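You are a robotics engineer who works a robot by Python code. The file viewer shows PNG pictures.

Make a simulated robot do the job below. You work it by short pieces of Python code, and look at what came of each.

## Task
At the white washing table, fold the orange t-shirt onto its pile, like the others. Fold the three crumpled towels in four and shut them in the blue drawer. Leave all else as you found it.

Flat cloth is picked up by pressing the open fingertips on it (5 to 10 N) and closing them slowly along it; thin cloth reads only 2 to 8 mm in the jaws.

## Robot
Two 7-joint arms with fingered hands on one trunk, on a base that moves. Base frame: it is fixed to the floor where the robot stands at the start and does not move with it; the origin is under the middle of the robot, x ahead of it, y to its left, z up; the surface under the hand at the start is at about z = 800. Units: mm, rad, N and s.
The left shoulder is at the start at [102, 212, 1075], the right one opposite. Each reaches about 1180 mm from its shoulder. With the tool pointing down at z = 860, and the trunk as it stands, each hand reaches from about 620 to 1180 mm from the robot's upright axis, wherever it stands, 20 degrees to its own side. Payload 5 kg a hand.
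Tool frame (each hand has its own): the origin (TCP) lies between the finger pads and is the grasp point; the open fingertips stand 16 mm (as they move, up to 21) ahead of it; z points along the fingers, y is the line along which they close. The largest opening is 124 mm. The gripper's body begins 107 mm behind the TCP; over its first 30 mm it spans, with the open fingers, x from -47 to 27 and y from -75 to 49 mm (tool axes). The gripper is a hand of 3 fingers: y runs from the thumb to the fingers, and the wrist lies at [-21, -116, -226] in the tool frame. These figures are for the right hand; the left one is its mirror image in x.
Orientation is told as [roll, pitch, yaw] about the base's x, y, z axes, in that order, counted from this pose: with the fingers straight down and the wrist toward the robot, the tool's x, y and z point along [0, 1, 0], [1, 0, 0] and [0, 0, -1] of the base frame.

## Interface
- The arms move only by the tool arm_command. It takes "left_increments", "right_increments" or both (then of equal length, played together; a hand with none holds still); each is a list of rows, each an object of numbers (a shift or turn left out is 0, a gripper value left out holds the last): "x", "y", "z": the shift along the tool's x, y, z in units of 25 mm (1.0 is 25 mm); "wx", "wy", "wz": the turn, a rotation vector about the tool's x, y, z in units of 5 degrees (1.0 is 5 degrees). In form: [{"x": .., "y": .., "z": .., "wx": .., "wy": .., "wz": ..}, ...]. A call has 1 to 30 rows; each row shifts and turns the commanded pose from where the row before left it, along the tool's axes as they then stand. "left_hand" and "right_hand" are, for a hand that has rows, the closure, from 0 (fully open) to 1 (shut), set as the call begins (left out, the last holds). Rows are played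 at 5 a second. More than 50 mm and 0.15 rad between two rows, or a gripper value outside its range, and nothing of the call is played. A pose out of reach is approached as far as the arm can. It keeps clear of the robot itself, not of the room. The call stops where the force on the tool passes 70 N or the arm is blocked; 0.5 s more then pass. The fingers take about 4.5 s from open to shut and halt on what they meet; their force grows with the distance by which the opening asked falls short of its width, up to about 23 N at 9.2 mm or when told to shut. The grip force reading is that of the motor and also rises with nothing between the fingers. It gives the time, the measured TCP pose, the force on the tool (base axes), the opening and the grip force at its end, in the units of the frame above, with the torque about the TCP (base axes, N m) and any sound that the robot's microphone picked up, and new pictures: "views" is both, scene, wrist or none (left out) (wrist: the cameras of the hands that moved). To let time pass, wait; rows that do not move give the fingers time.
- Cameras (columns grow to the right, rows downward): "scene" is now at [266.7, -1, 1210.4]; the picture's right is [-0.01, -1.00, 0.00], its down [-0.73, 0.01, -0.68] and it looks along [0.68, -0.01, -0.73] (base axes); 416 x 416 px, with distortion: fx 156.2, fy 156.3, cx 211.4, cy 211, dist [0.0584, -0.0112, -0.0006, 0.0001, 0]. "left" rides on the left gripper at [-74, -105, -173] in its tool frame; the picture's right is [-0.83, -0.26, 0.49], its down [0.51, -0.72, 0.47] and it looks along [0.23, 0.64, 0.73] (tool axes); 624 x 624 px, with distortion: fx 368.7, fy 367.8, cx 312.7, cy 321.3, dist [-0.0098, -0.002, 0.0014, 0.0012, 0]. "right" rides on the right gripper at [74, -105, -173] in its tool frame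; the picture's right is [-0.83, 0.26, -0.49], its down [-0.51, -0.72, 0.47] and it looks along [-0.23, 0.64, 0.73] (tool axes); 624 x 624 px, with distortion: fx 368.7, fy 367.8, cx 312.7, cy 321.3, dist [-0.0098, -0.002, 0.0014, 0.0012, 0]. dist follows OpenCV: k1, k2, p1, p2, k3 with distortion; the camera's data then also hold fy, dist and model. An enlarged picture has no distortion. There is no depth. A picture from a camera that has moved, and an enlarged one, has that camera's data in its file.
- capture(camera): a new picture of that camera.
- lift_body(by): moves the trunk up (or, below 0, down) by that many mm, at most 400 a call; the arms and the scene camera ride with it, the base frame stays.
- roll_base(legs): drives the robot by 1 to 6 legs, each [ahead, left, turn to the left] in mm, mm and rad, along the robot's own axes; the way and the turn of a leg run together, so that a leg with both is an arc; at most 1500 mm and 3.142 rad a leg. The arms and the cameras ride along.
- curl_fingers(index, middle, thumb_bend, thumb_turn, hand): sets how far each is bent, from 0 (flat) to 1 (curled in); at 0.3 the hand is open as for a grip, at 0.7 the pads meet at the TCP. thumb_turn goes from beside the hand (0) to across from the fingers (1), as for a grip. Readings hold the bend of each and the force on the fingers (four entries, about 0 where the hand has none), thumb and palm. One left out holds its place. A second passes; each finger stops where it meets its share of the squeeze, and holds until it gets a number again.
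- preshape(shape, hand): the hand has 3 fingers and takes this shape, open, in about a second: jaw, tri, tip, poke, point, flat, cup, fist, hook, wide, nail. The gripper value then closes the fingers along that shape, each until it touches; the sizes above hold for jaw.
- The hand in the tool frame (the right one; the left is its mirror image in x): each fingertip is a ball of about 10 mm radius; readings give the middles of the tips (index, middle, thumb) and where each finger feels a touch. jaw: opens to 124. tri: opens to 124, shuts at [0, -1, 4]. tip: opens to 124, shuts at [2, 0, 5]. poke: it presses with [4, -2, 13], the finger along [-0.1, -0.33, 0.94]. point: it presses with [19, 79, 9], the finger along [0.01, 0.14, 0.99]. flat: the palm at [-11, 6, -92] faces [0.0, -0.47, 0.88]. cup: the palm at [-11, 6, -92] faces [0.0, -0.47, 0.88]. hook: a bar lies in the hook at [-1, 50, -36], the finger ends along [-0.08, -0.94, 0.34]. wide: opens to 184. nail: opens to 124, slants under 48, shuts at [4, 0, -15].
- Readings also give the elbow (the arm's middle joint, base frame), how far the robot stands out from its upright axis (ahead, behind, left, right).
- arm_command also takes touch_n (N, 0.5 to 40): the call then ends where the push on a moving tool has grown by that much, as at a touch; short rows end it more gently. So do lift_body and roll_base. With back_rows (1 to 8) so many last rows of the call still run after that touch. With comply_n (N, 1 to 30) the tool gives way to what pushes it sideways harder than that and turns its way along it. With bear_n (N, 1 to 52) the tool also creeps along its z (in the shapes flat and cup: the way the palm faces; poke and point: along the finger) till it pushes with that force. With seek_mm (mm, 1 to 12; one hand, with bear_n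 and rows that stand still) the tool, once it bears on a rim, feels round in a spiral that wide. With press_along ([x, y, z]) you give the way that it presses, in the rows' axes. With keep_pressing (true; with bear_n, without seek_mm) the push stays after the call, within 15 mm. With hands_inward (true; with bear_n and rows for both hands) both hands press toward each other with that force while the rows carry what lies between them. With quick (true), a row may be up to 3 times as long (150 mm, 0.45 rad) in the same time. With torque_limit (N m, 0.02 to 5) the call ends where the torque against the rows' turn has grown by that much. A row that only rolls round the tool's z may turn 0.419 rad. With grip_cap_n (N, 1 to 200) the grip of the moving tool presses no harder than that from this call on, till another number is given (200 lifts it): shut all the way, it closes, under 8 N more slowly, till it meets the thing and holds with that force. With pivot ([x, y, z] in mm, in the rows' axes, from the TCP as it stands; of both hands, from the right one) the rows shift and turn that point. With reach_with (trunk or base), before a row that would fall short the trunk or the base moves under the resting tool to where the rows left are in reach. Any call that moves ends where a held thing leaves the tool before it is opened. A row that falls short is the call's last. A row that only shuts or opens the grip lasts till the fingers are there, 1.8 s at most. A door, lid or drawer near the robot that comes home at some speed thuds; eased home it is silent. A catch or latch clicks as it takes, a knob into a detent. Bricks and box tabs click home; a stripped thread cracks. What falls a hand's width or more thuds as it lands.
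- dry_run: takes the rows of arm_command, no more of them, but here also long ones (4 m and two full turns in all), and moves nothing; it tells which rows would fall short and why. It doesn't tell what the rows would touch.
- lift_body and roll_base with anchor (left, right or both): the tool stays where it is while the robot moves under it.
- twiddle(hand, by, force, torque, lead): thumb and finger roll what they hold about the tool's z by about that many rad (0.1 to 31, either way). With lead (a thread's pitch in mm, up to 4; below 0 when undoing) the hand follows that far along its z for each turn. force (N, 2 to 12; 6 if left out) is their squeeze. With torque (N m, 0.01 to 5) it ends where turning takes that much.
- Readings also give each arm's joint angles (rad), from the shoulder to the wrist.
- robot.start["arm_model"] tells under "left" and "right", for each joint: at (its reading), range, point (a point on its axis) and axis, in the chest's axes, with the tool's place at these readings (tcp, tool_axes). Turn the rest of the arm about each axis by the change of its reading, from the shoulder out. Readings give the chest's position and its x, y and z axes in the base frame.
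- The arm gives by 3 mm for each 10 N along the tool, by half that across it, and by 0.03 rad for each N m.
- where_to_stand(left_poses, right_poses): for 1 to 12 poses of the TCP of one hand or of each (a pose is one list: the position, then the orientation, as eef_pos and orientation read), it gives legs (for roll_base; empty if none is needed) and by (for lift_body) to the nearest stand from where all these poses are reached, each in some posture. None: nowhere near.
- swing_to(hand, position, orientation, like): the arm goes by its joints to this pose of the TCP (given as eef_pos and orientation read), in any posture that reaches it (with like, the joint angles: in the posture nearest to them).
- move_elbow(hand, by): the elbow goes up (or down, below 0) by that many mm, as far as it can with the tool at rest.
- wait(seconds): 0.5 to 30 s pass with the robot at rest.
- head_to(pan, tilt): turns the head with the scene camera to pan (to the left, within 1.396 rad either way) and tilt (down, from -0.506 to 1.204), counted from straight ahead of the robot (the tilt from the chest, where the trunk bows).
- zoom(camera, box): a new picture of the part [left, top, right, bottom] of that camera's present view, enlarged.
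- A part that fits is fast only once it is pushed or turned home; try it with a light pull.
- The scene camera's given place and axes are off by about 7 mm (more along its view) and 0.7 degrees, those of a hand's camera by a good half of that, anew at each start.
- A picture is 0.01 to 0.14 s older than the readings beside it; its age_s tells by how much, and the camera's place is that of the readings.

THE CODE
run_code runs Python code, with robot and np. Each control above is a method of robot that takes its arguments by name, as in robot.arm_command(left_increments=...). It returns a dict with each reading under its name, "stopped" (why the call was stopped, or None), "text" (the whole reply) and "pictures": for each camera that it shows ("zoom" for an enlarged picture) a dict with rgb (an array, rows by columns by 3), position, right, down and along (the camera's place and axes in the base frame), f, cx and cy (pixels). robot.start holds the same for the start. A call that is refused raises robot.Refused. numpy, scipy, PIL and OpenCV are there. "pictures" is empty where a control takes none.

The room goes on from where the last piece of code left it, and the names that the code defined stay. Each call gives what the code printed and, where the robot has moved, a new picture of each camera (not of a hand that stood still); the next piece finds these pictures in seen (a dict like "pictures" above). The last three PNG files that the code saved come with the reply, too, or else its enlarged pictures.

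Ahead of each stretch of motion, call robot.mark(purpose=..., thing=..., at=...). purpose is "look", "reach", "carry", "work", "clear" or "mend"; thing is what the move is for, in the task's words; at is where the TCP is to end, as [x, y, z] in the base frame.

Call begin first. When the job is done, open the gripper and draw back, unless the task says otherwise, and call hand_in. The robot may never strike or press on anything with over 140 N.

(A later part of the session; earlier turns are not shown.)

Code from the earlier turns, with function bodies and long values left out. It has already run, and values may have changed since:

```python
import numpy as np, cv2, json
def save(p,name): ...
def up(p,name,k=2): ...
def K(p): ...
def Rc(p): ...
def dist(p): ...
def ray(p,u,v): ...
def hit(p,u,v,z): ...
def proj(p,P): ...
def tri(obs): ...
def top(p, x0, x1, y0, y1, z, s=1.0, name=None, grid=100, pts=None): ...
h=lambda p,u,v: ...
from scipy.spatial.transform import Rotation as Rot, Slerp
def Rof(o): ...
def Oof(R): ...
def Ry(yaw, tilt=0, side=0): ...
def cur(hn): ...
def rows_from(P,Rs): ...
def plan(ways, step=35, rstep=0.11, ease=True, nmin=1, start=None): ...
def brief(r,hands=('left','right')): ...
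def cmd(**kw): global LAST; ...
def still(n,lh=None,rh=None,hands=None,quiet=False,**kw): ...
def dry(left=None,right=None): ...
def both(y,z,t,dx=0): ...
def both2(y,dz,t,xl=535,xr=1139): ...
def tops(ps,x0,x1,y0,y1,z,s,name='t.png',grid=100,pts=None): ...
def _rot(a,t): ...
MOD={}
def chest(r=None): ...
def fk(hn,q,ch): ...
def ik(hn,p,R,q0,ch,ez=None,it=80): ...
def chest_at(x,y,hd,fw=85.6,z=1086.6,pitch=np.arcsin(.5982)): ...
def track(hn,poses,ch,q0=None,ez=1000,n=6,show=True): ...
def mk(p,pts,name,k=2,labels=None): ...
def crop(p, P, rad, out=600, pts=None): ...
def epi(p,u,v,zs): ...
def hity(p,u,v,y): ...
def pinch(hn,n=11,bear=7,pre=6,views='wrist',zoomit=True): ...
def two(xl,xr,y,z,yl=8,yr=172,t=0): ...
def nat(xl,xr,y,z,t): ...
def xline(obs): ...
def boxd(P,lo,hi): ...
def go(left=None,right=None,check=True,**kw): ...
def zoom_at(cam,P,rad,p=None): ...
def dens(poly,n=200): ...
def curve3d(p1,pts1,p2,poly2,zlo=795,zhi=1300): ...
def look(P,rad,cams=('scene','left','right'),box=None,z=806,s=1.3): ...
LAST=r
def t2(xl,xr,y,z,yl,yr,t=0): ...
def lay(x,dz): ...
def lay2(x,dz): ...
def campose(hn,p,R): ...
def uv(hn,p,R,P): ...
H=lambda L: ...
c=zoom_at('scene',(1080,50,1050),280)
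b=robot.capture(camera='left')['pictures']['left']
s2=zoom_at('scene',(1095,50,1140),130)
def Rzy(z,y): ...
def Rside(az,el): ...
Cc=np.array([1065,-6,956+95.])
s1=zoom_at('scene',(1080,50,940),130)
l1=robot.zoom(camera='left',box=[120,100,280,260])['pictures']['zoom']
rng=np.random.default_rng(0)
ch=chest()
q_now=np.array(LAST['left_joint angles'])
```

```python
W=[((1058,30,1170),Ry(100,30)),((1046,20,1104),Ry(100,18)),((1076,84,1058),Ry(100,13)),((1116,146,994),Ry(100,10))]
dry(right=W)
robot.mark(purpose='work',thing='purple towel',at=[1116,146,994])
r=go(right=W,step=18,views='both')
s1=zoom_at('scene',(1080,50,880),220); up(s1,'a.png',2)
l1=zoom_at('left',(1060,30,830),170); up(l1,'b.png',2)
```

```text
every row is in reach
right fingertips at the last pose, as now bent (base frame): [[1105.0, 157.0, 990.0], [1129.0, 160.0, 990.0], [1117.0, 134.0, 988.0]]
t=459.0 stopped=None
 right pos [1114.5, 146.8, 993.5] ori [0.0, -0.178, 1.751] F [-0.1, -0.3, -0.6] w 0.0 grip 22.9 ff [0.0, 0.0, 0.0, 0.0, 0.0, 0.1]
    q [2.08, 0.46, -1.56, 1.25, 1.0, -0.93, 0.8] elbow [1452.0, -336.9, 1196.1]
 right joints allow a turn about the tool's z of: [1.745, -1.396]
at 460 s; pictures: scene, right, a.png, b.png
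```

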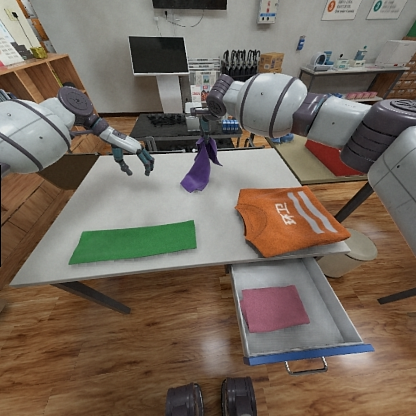

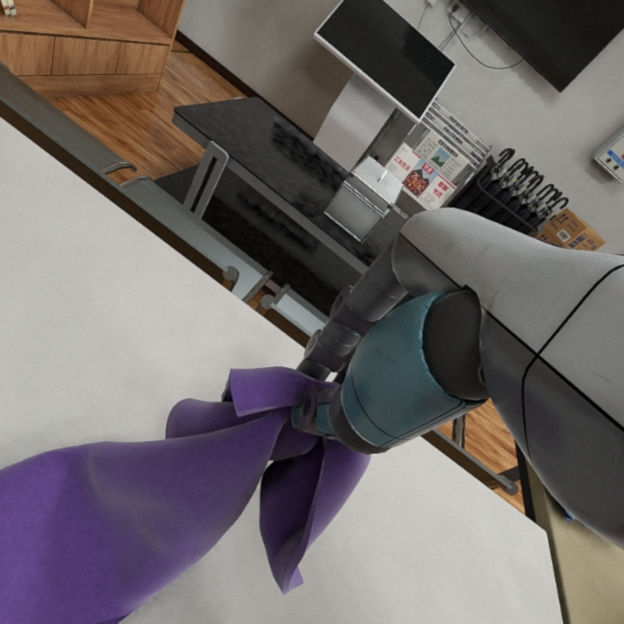

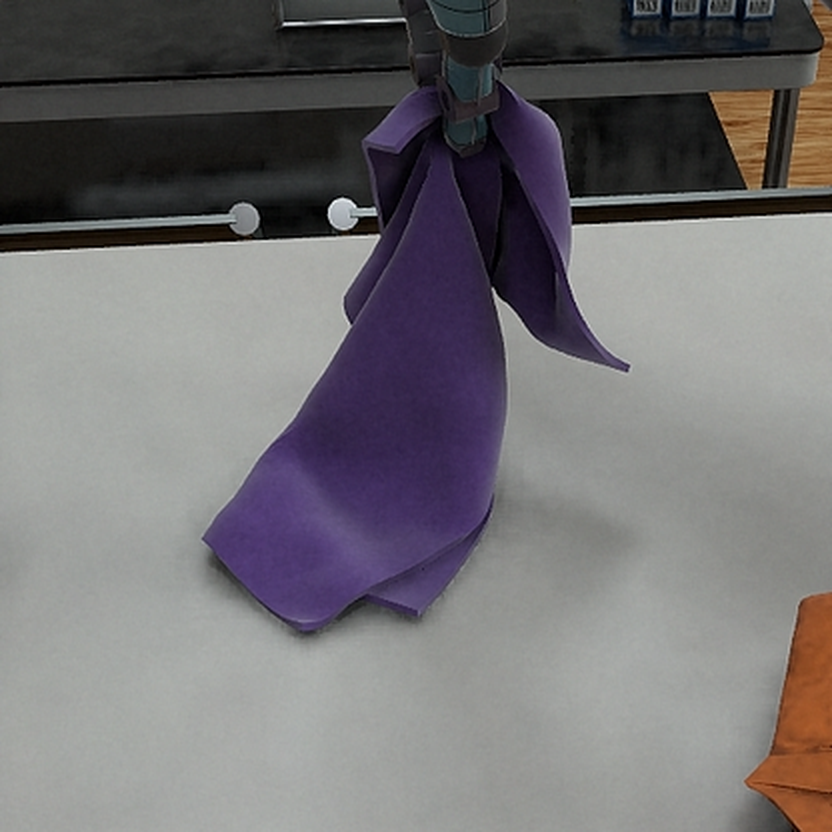

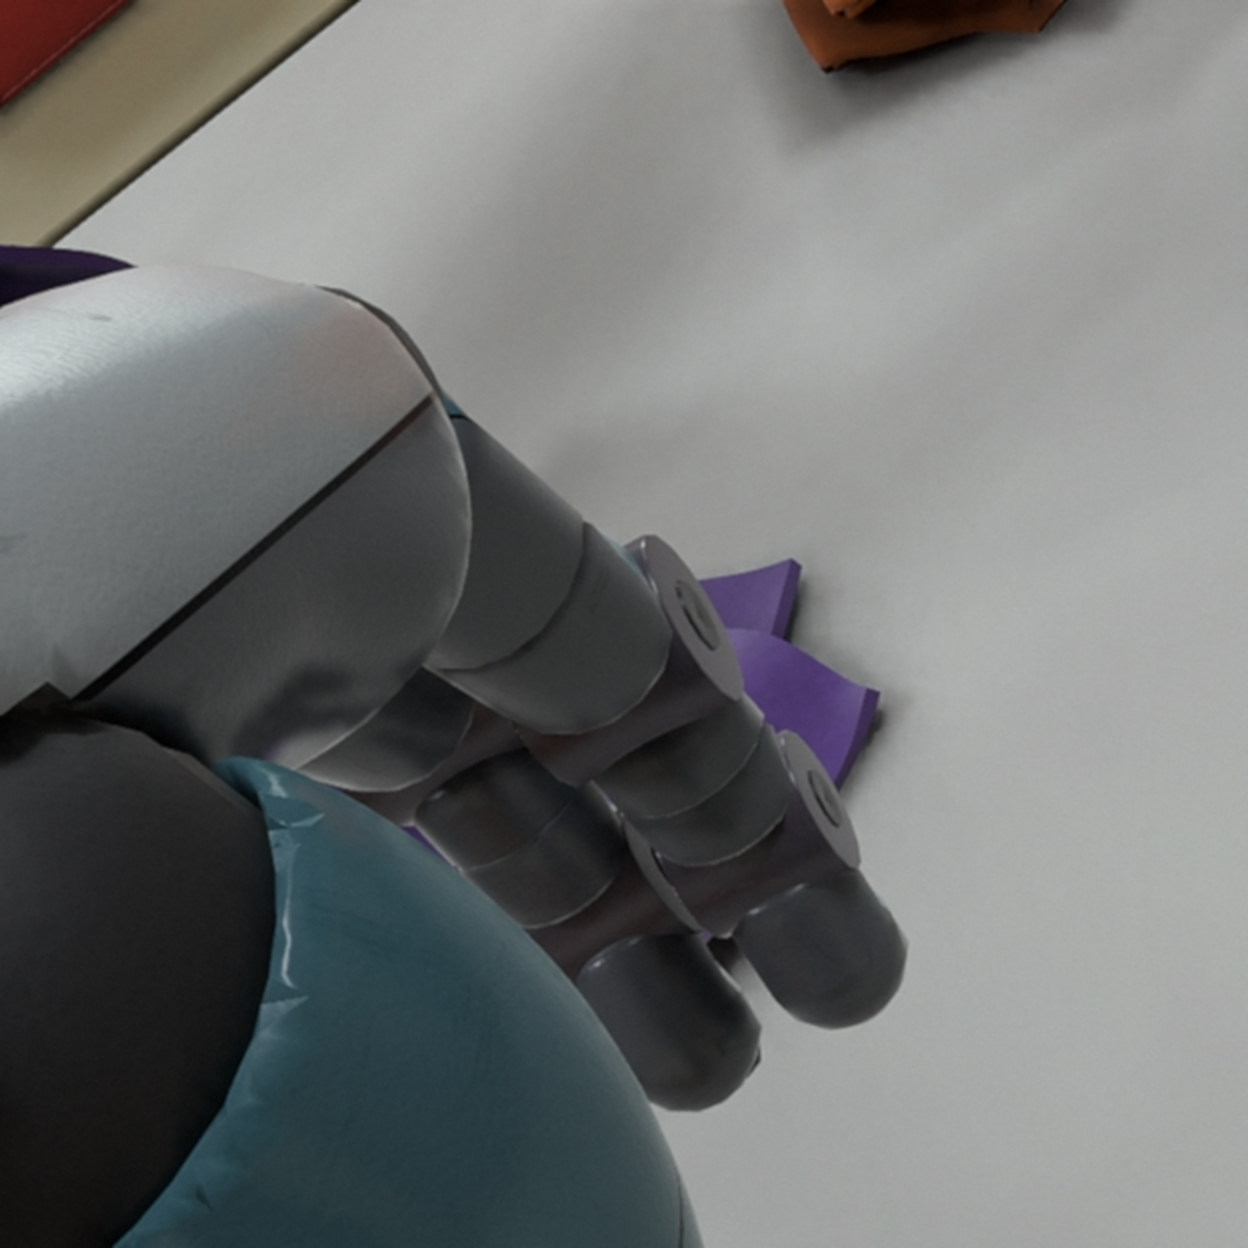

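```python
s2=zoom_at('scene',(1025,0,815),100); up(s2,'a.png',2)
r2=robot.zoom(camera='right',box=[0,380,244,624])['pictures']['zoom']; up(r2,'b.png',1)
for k,a,b in [('C',(312,630),(879,692)),('D',(418,613),(798,562))]:
    print(k,tri([h(s1,*a),h(l1,*b)]),hit(l1,b[0]/2,b[1]/2,805),hit(s1,a[0]/2,a[1]/2,805))
print(hit(s1,203/2,540/2,808),hit(l1,705/2,940/2,808))
tops([s2],930,1130,-100,120,808,3.5,grid=20)
```

```text
C (array([1018.93541821,  -20.42792768,  799.0693702 ]), array([0.3, 0.3])) [1012.62947744  -22.28552004  805.        ] [1019.82826962  -27.11721044  805.        ]
D (array([1074.62414571,  -14.38086703,  802.2076611 ]), array([1., 1.])) [1072.302117    -14.49722216  805.        ] [1074.379938    -19.30643704  805.        ]
[962.45885173  47.15205689 808.        ] [969.1603411   42.07177637 808.        ]
at 460 s; pictures: a.png, b.png, t.png
```

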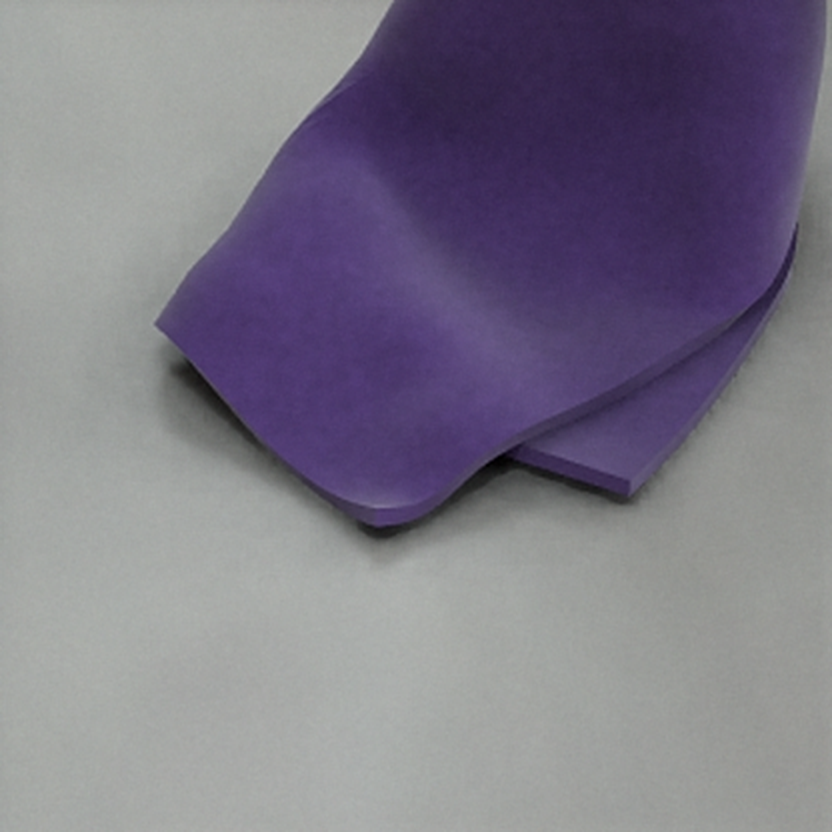

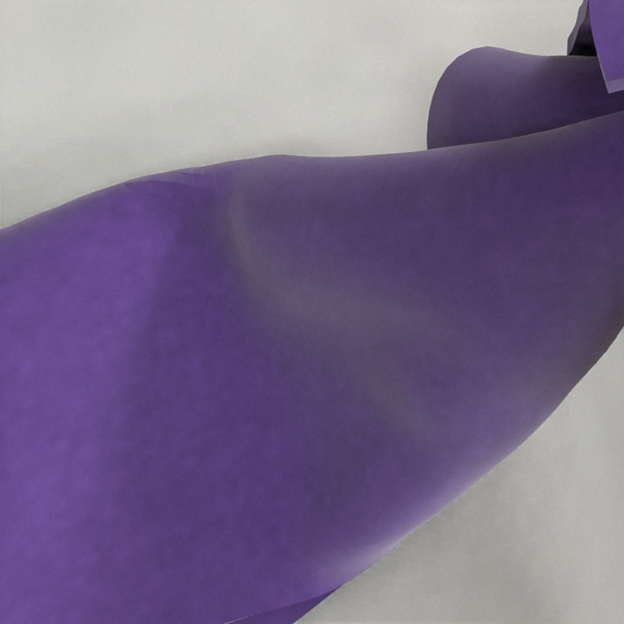

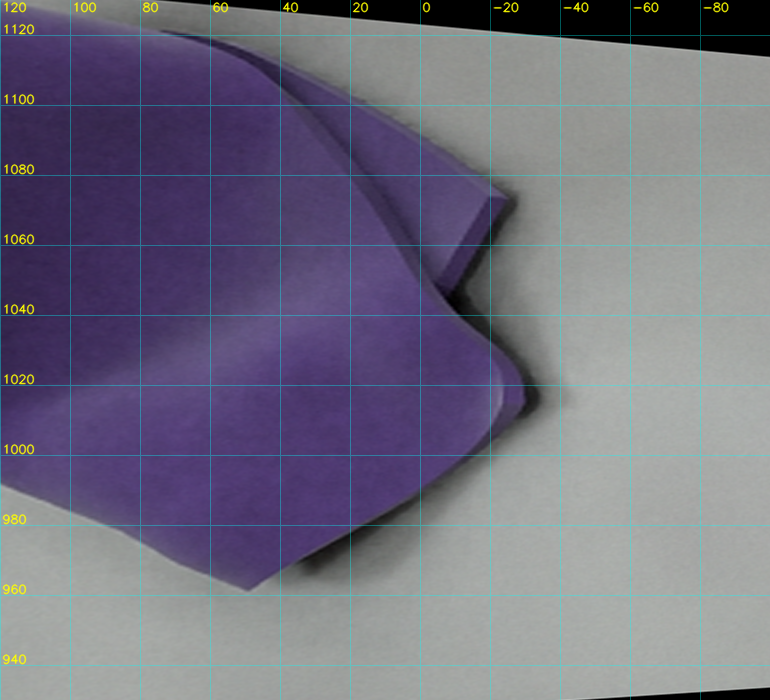

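```python
RL=Ry(-35,6)
W=[((930,-40,905),Ry(-20,3)),((1036,-29,850),RL)]
track('left',W,chest(),ez=1090)
robot.mark(purpose='reach',thing='purple towel',at=[1036,-29,824])
r=go(left=W,lh=0.58,step=28,views='both')
tips=[cur('left')[0]+cur('left')[1]@np.array(t) for t in r['left_fingertips']]; print(np.round(tips))
l2=zoom_at('left',(1020,-5,810),95); s2=zoom_at('scene',(1025,0,815),110)
mk(l2,[(t[0],t[1],809) for t in tips],'a.png',labels='imt'); up(s2,'b.png',2)
tops([l2],930,1130,-100,120,809,3.5,grid=20)
```

```text
left [930 -40 905] err 0/0 [ 1.8   0.55 -1.18  1.16  1.93 -1.53 -1.36] elb [ 623. -373. 1090.] wr [ 818.   24. 1124.]
  left [1036  -29  850] err 0/0 [ 1.84  0.3  -1.33  0.86  2.03 -1.59 -1.65] elb [ 738. -328. 1090.] wr [ 935.   68. 1062.]
t=462.5 stopped=None
 left pos [1035.6, -30.0, 849.9] ori [-0.002, -0.106, -0.612] F [-0.8, 0.1, -0.1] w 51.4 grip 0.0 ff [0.0, 0.0, 0.0, 0.1, 0.1, 0.1]
    q [1.79, 0.28, -1.21, 0.86, 1.92, -1.64, -1.63] elbow [744.0, -331.8, 1073.2]
 left joints allow a turn about the tool's z of: [1.047, -4.189]
[[1060.  -57.  849.]
 [1074.  -38.  849.]
 [1006.   -9.  842.]]
at 462 s; pictures: scene, left, a.png, b.png, t.png
```

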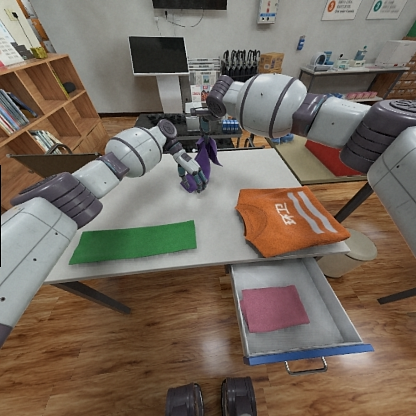

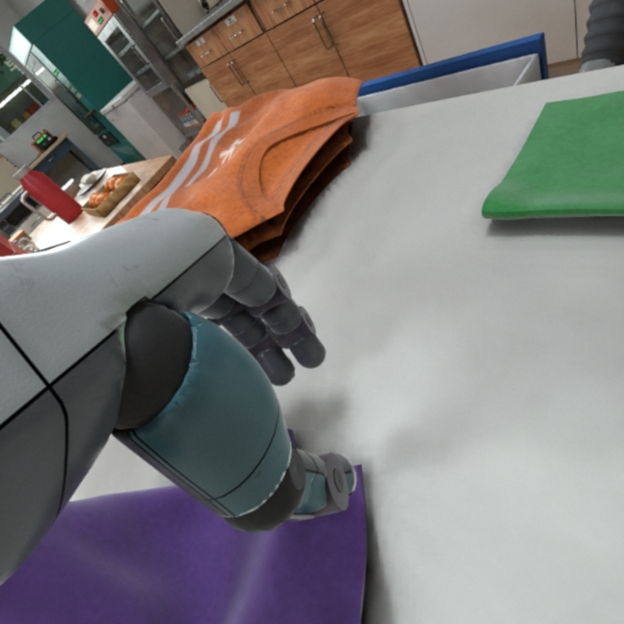

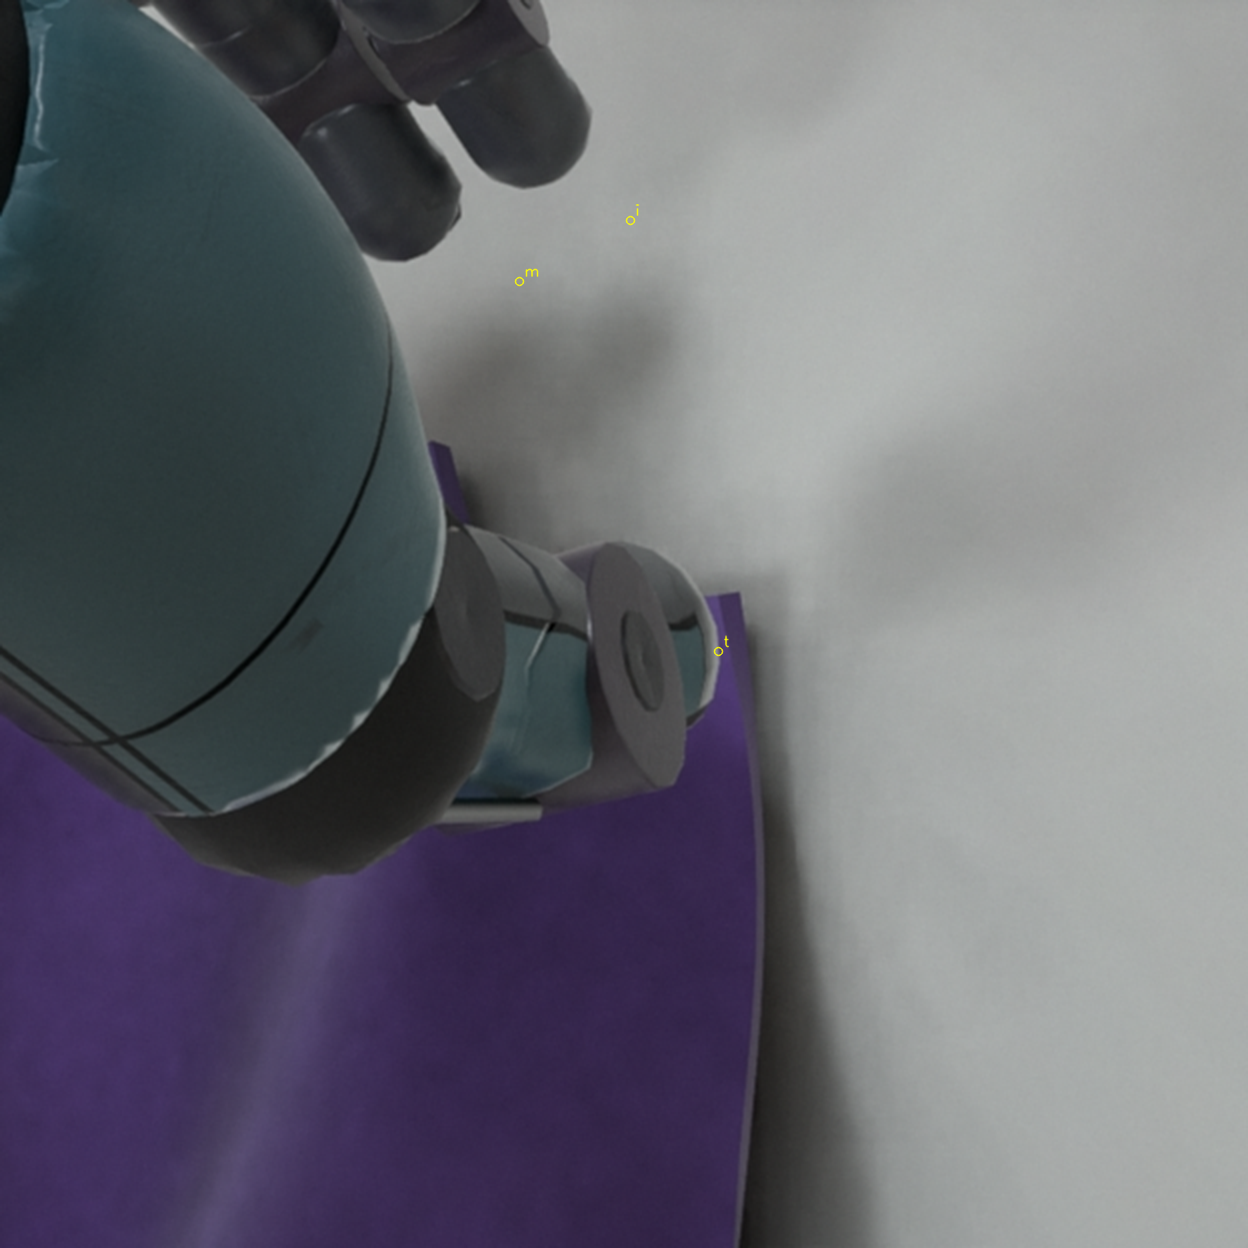

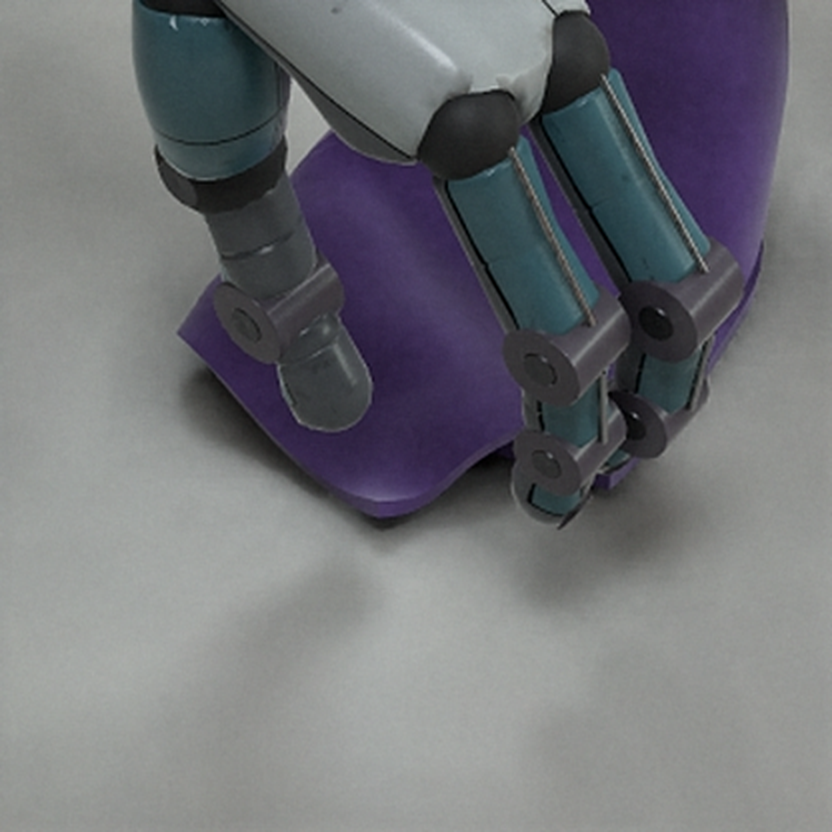

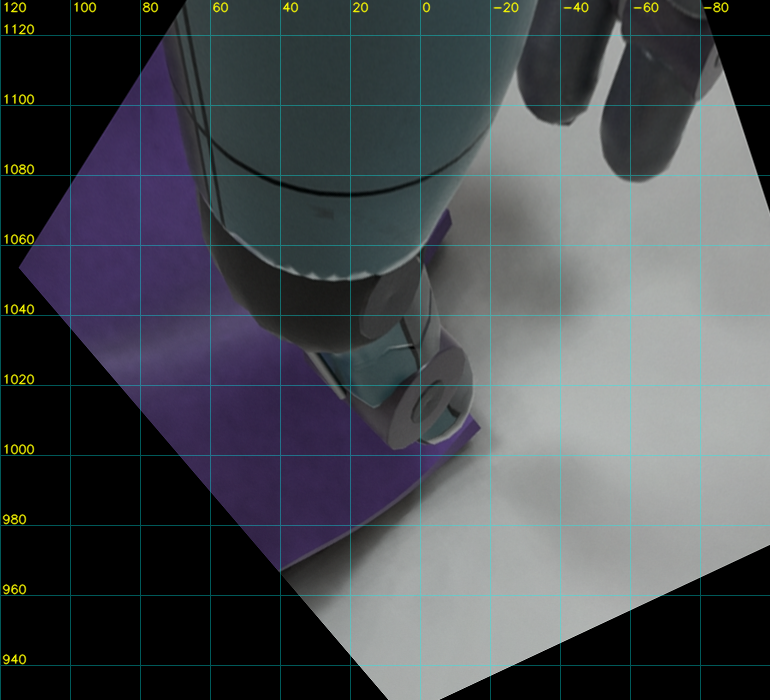

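```python
robot.mark(purpose='work',thing='purple towel',at=[988,-50,824])
r=go(left=[((1040,-18,829),RL)],right=[((1095,130,982),Ry(100,10))],step=12,quiet=True)
r=still(5,hands=['left'],bear_n=4.5)
if r['left_force'][2]<2.5: r=still(3,hands=['left'],bear_n=4.5)
p,_=cur('left')
r=go(left=[(p+np.array([-54,-33,0]),RL)],step=9,bear_n=4.5,views='both')
l2=zoom_at('left',(990,-20,810),110); s2=zoom_at('scene',(1015,0,815),130); up(l2,'a.png',1); up(s2,'b.png',2)
tops([s2,l2],900,1130,-100,120,807,3,grid=20)
```

```text
t=465.5 stopped=None
 left pos [1040.3, -18.5, 822.8] ori [0.0, -0.098, -0.613] F [-0.5, -0.1, 3.6] w 51.9 grip 0.1 ff [0.0, 0.1, 0.0, 0.0, 0.0, 0.0]
    q [1.78, 0.23, -1.21, 0.76, 1.9, -1.64, -1.7] elbow [769.3, -329.0, 1066.9]
 left joints allow a turn about the tool's z of: [0.698, -4.189]
t=468.0 stopped=None
 left pos [987.1, -50.9, 822.7] ori [0.003, -0.099, -0.618] F [1.2, 1.2, 6.2] w 52.1 grip 0.0 ff [0.1, 0.0, 0.0, 0.0, 0.1, 0.0]
    q [1.72, 0.39, -1.18, 0.98, 1.89, -1.64, -1.64] elbow [696.1, -353.8, 1049.2]
 left joints allow a turn about the tool's z of: [1.396, -4.363]
at 468 s; pictures: scene, right, left, a.png, b.png, t.png
```

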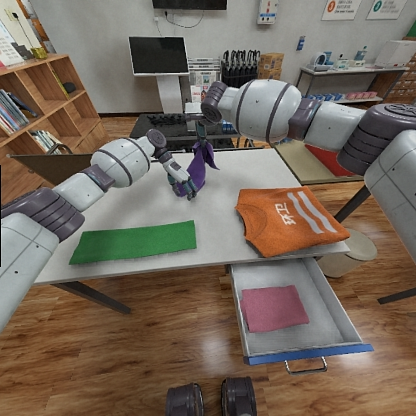

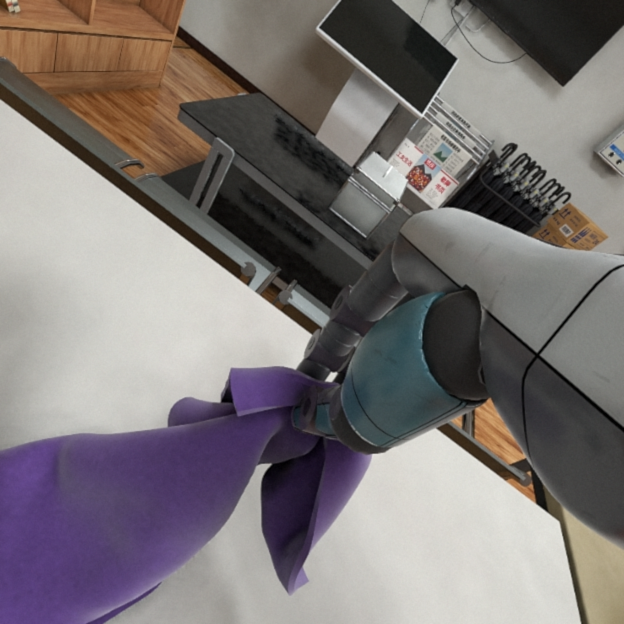

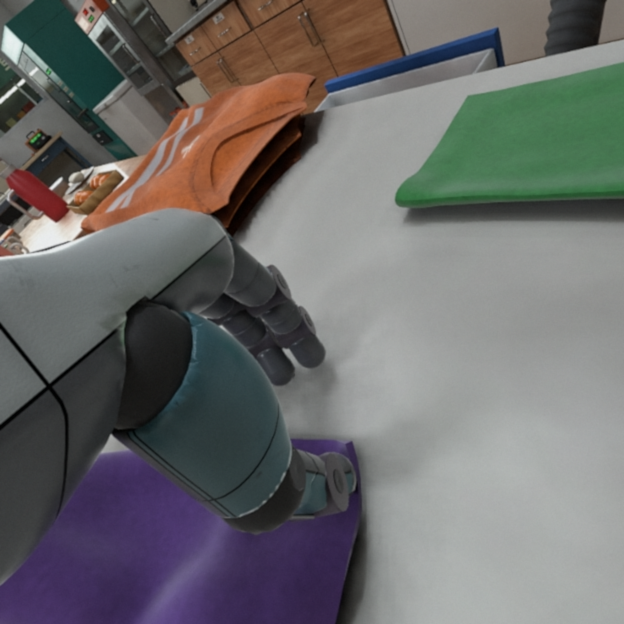

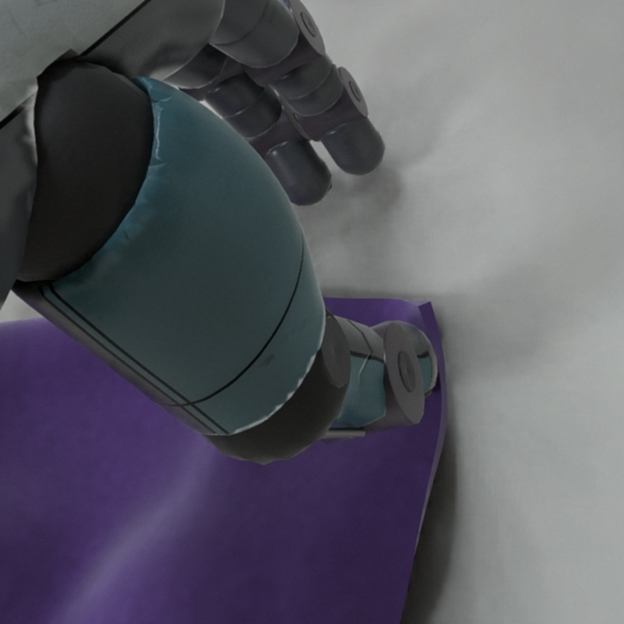

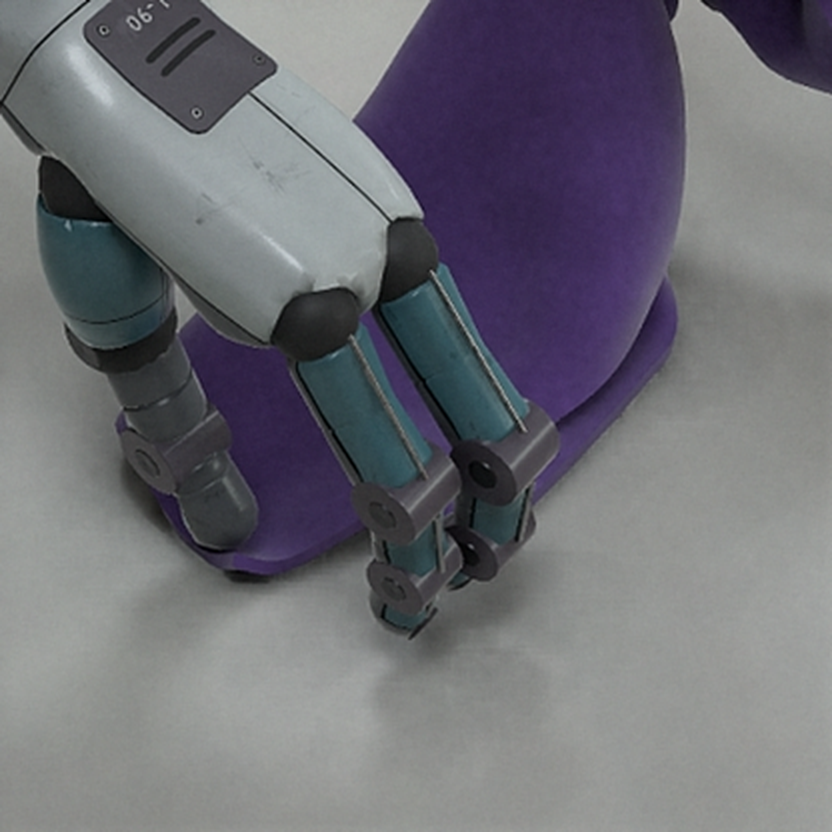

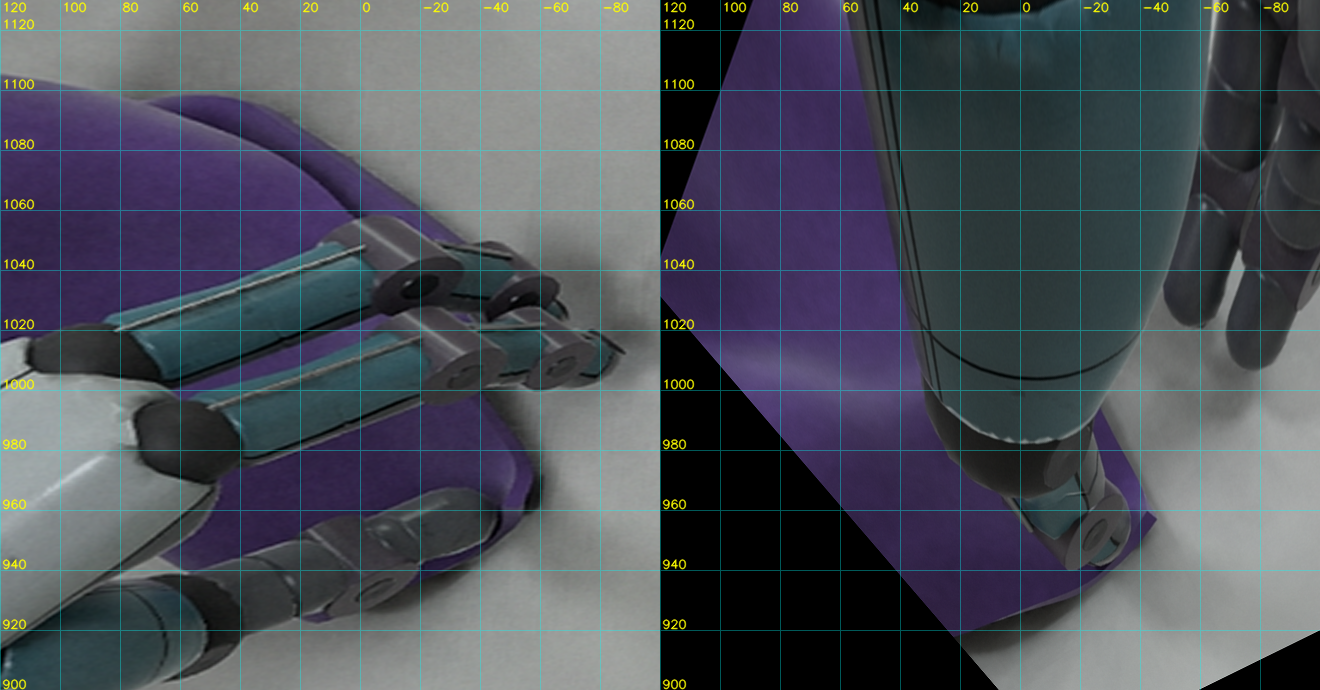

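```python
l3=robot.zoom(camera='left',box=[260,424,460,624])['pictures']['zoom']; up(l3,'a.png',2)
s3=zoom_at('scene',(955,-5,815),80); up(s3,'b.png',2)
```

```text
at 468 s; pictures: a.png, b.png
```

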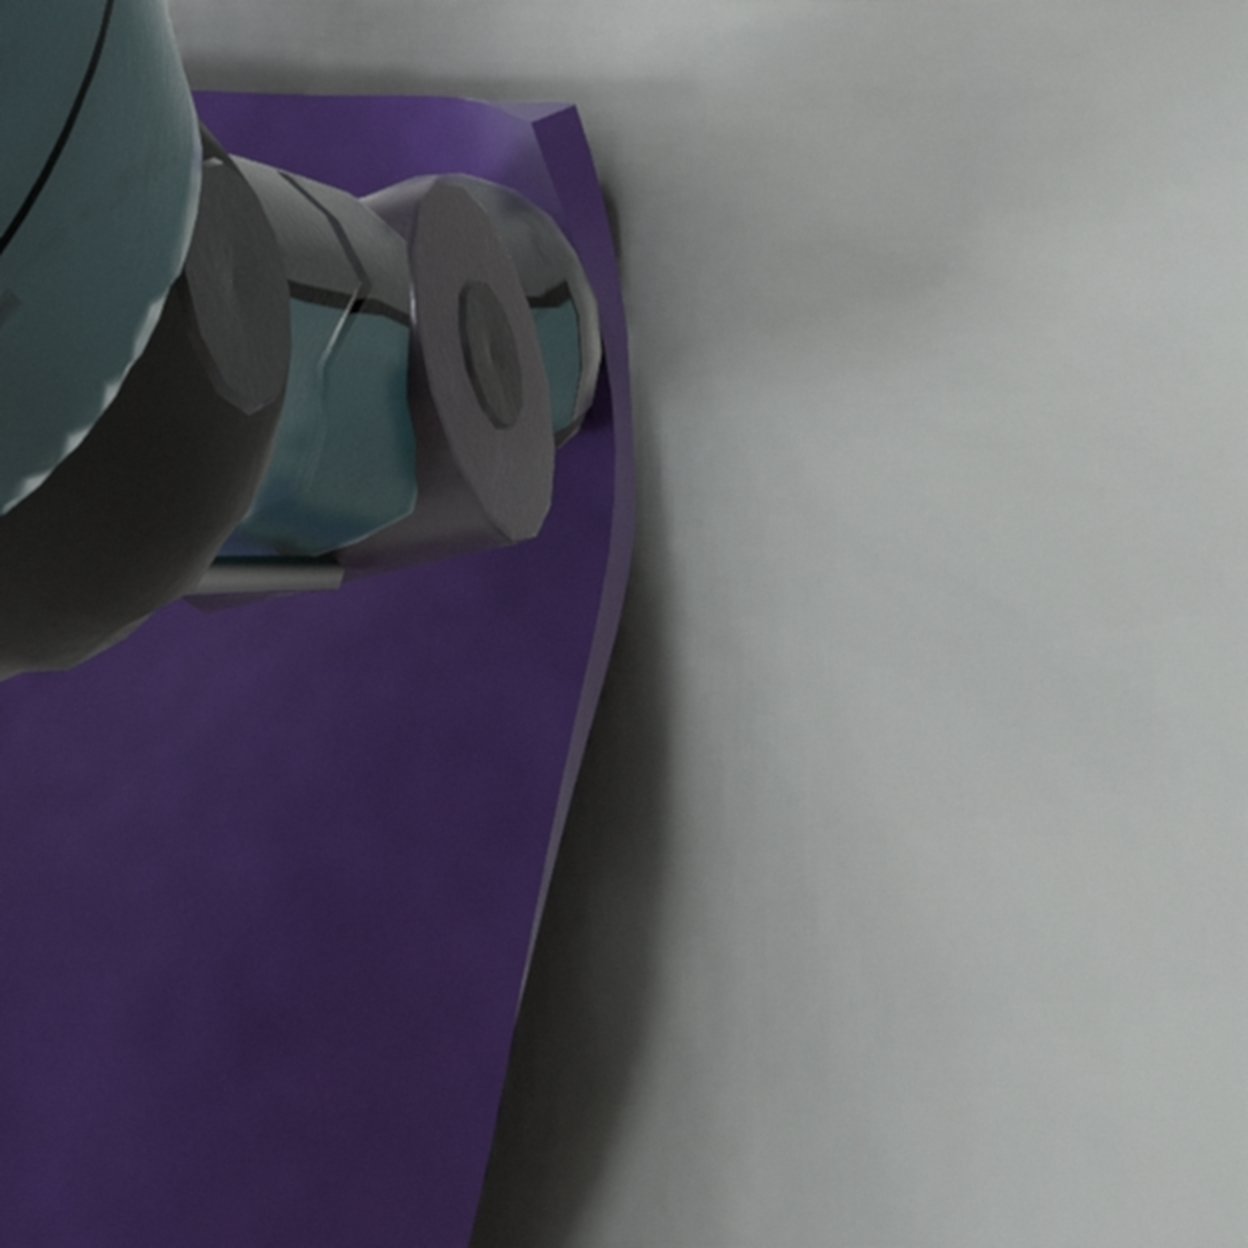

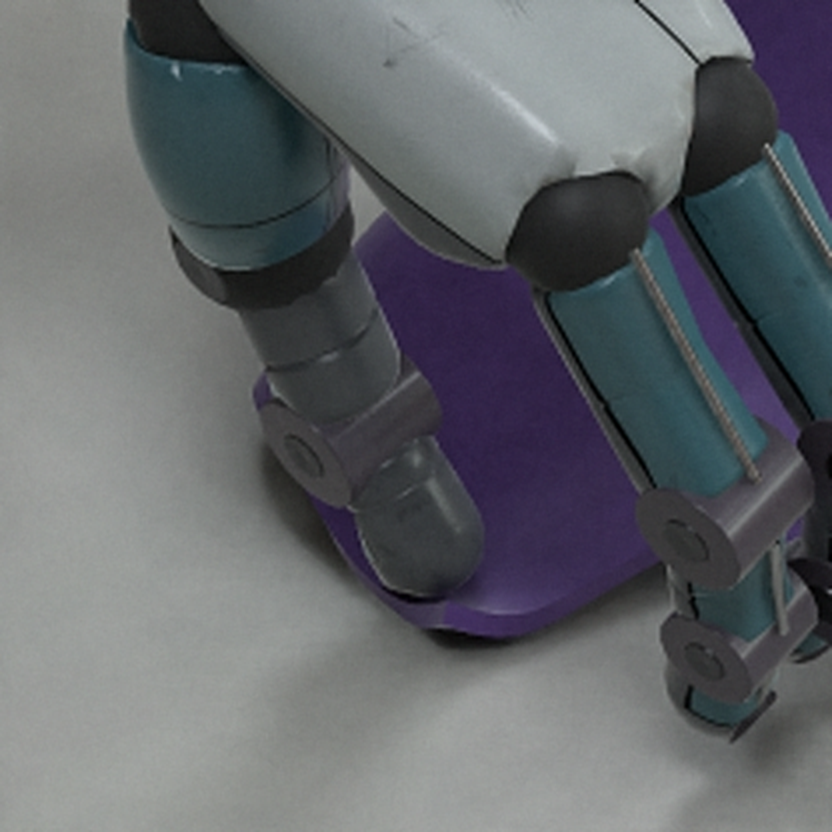

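```python
p,R=cur('left'); tp=np.array(LAST['left_fingertips']); print(tp); TH=p+R@tp[2]; print(TH)
W=[(TH+[0,0,0.5]-Ry(a,7)@tp[2],Ry(a,7)) for a in (-20,-4)]
robot.mark(purpose='work',thing='purple towel',at=W[-1][0].round().tolist())
r=go(left=W,step=12,rstep=0.1,views='both')
p,R=cur('left'); tips=[p+R@np.array(t) for t in r['left_fingertips']]; print(np.round(tips))
l2=zoom_at('left',(1005,-25,810),80); s2=zoom_at('scene',(1010,-15,815),100)
mk(l2,[(t[0],t[1],809) for t in tips],'a.png',labels='imt'); up(s2,'b.png',2)
```

```text
[[ -7.5  35.2   4.7]
 [ 15.2  35.4   5.1]
 [ -0.2 -36.9   4.2]]
[957.40213299 -30.01789185 814.87285146]
t=470.0 stopped=None
 left pos [993.3, -32.6, 824.1] ori [-0.002, -0.126, -0.064] F [-0.5, 2.1, 6.0] w 51.7 grip 0.0 ff [0.0, 0.1, 0.0, 0.0, 0.1, 0.1]
    q [1.64, 0.52, -1.13, 1.2, 1.83, -1.25, -1.15] elbow [636.1, -388.1, 1028.3]
 left joints allow a turn about the tool's z of: [1.92, -3.84]
[[1028.  -42.  824.]
 [1030.  -20.  823.]
 [ 956.  -30.  816.]]
at 470 s; pictures: scene, left, a.png, b.png
```

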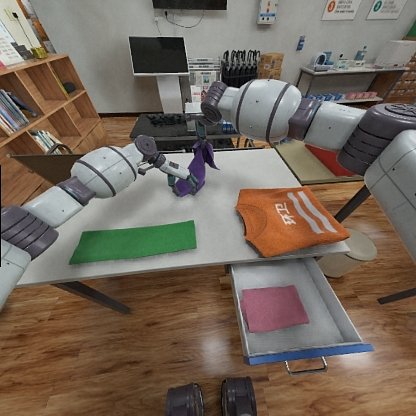

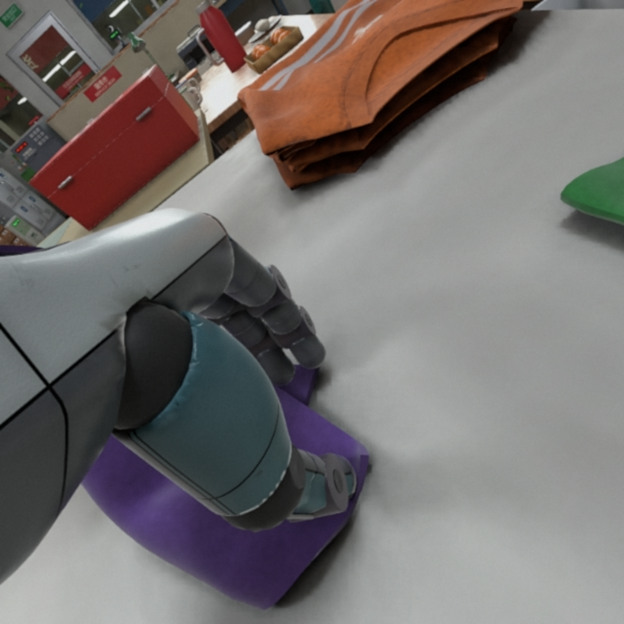

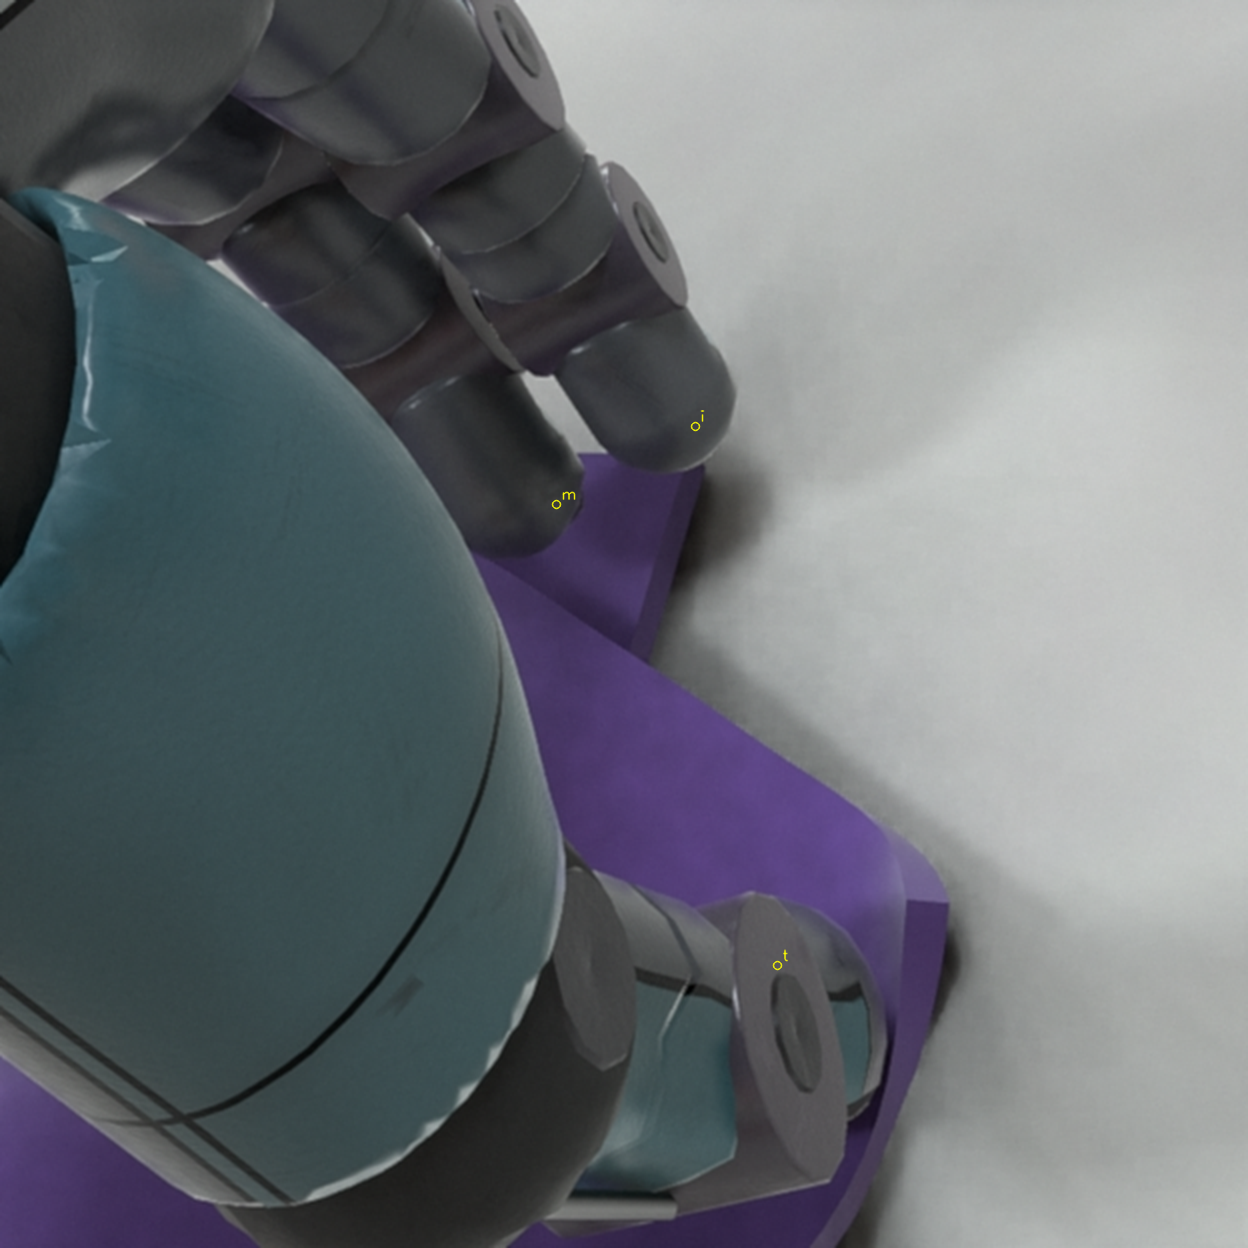

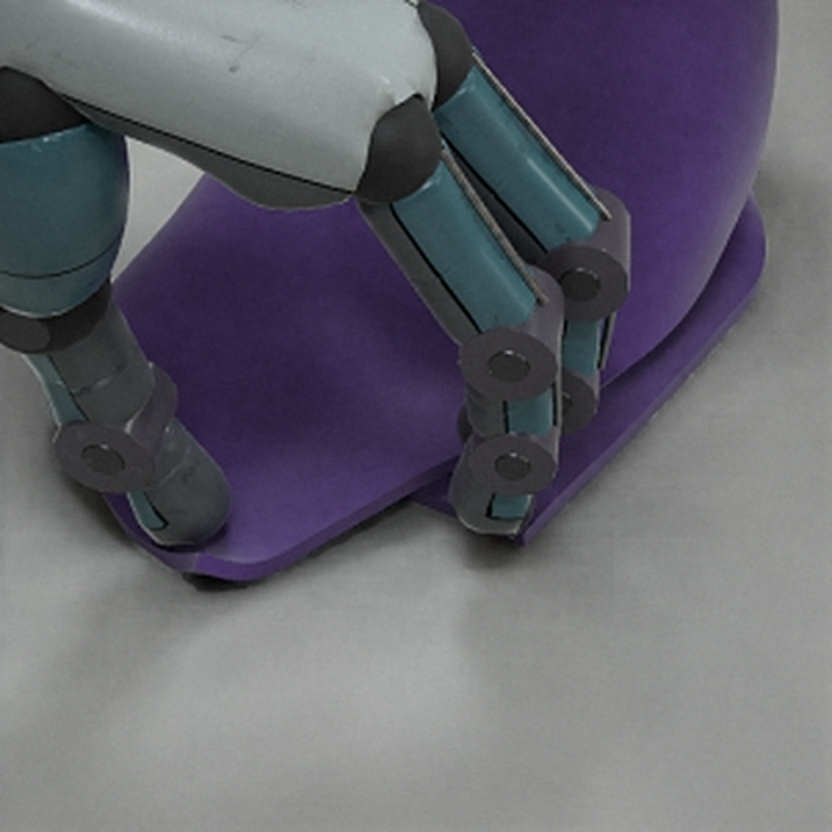

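```python
p,R=cur('left'); tp=np.array(LAST['left_fingertips']); TH=p+R@tp[2]
Rn=Ry(-5.5,1.3)
robot.mark(purpose='work',thing='purple towel',at=(TH-Rn@tp[2]).round().tolist())
r=go(left=[(TH-Rn@tp[2],Rn)],nmin=3,quiet=True)
r=still(3,hands=['left'],bear_n=7)
r=still(10,lh=0.0,bear_n=7,views='both')
print(r['left_fingertips'])
l2=zoom_at('left',(995,-5,810),130); s2=zoom_at('scene',(1010,5,815),140)
up(l2,'a.png',2); up(s2,'b.png',2)
```

```text
t=471.9 stopped=None
 left pos [993.2, -34.2, 819.8] ori [-0.003, -0.021, -0.094] F [0.1, 1.7, 6.9] w 52.5 grip 0.0 ff [0.0, 0.0, 0.1, 0.0, 0.0, 0.1]
    q [1.68, 0.5, -1.18, 1.21, 1.76, -1.29, -1.12] elbow [645.0, -379.1, 1039.0]
 left joints allow a turn about the tool's z of: [1.571, -3.84]
t=478.9 stopped=None
 left pos [992.9, -34.4, 817.6] ori [-0.004, -0.023, -0.091] F [-0.5, 0.3, 7.1] w 110.7 grip 0.1 ff [0.0, 0.1, 0.0, 0.0, 0.0, 0.0]
    q [1.67, 0.5, -1.17, 1.21, 1.76, -1.29, -1.12] elbow [645.0, -380.1, 1037.0]
 left joints allow a turn about the tool's z of: [1.745, -3.84]
[[-8.3, 69.4, 4.6], [15.0, 71.9, 4.7], [-1.1, -67.6, 0.4]]
at 480 s; pictures: scene, left, a.png, b.png
```

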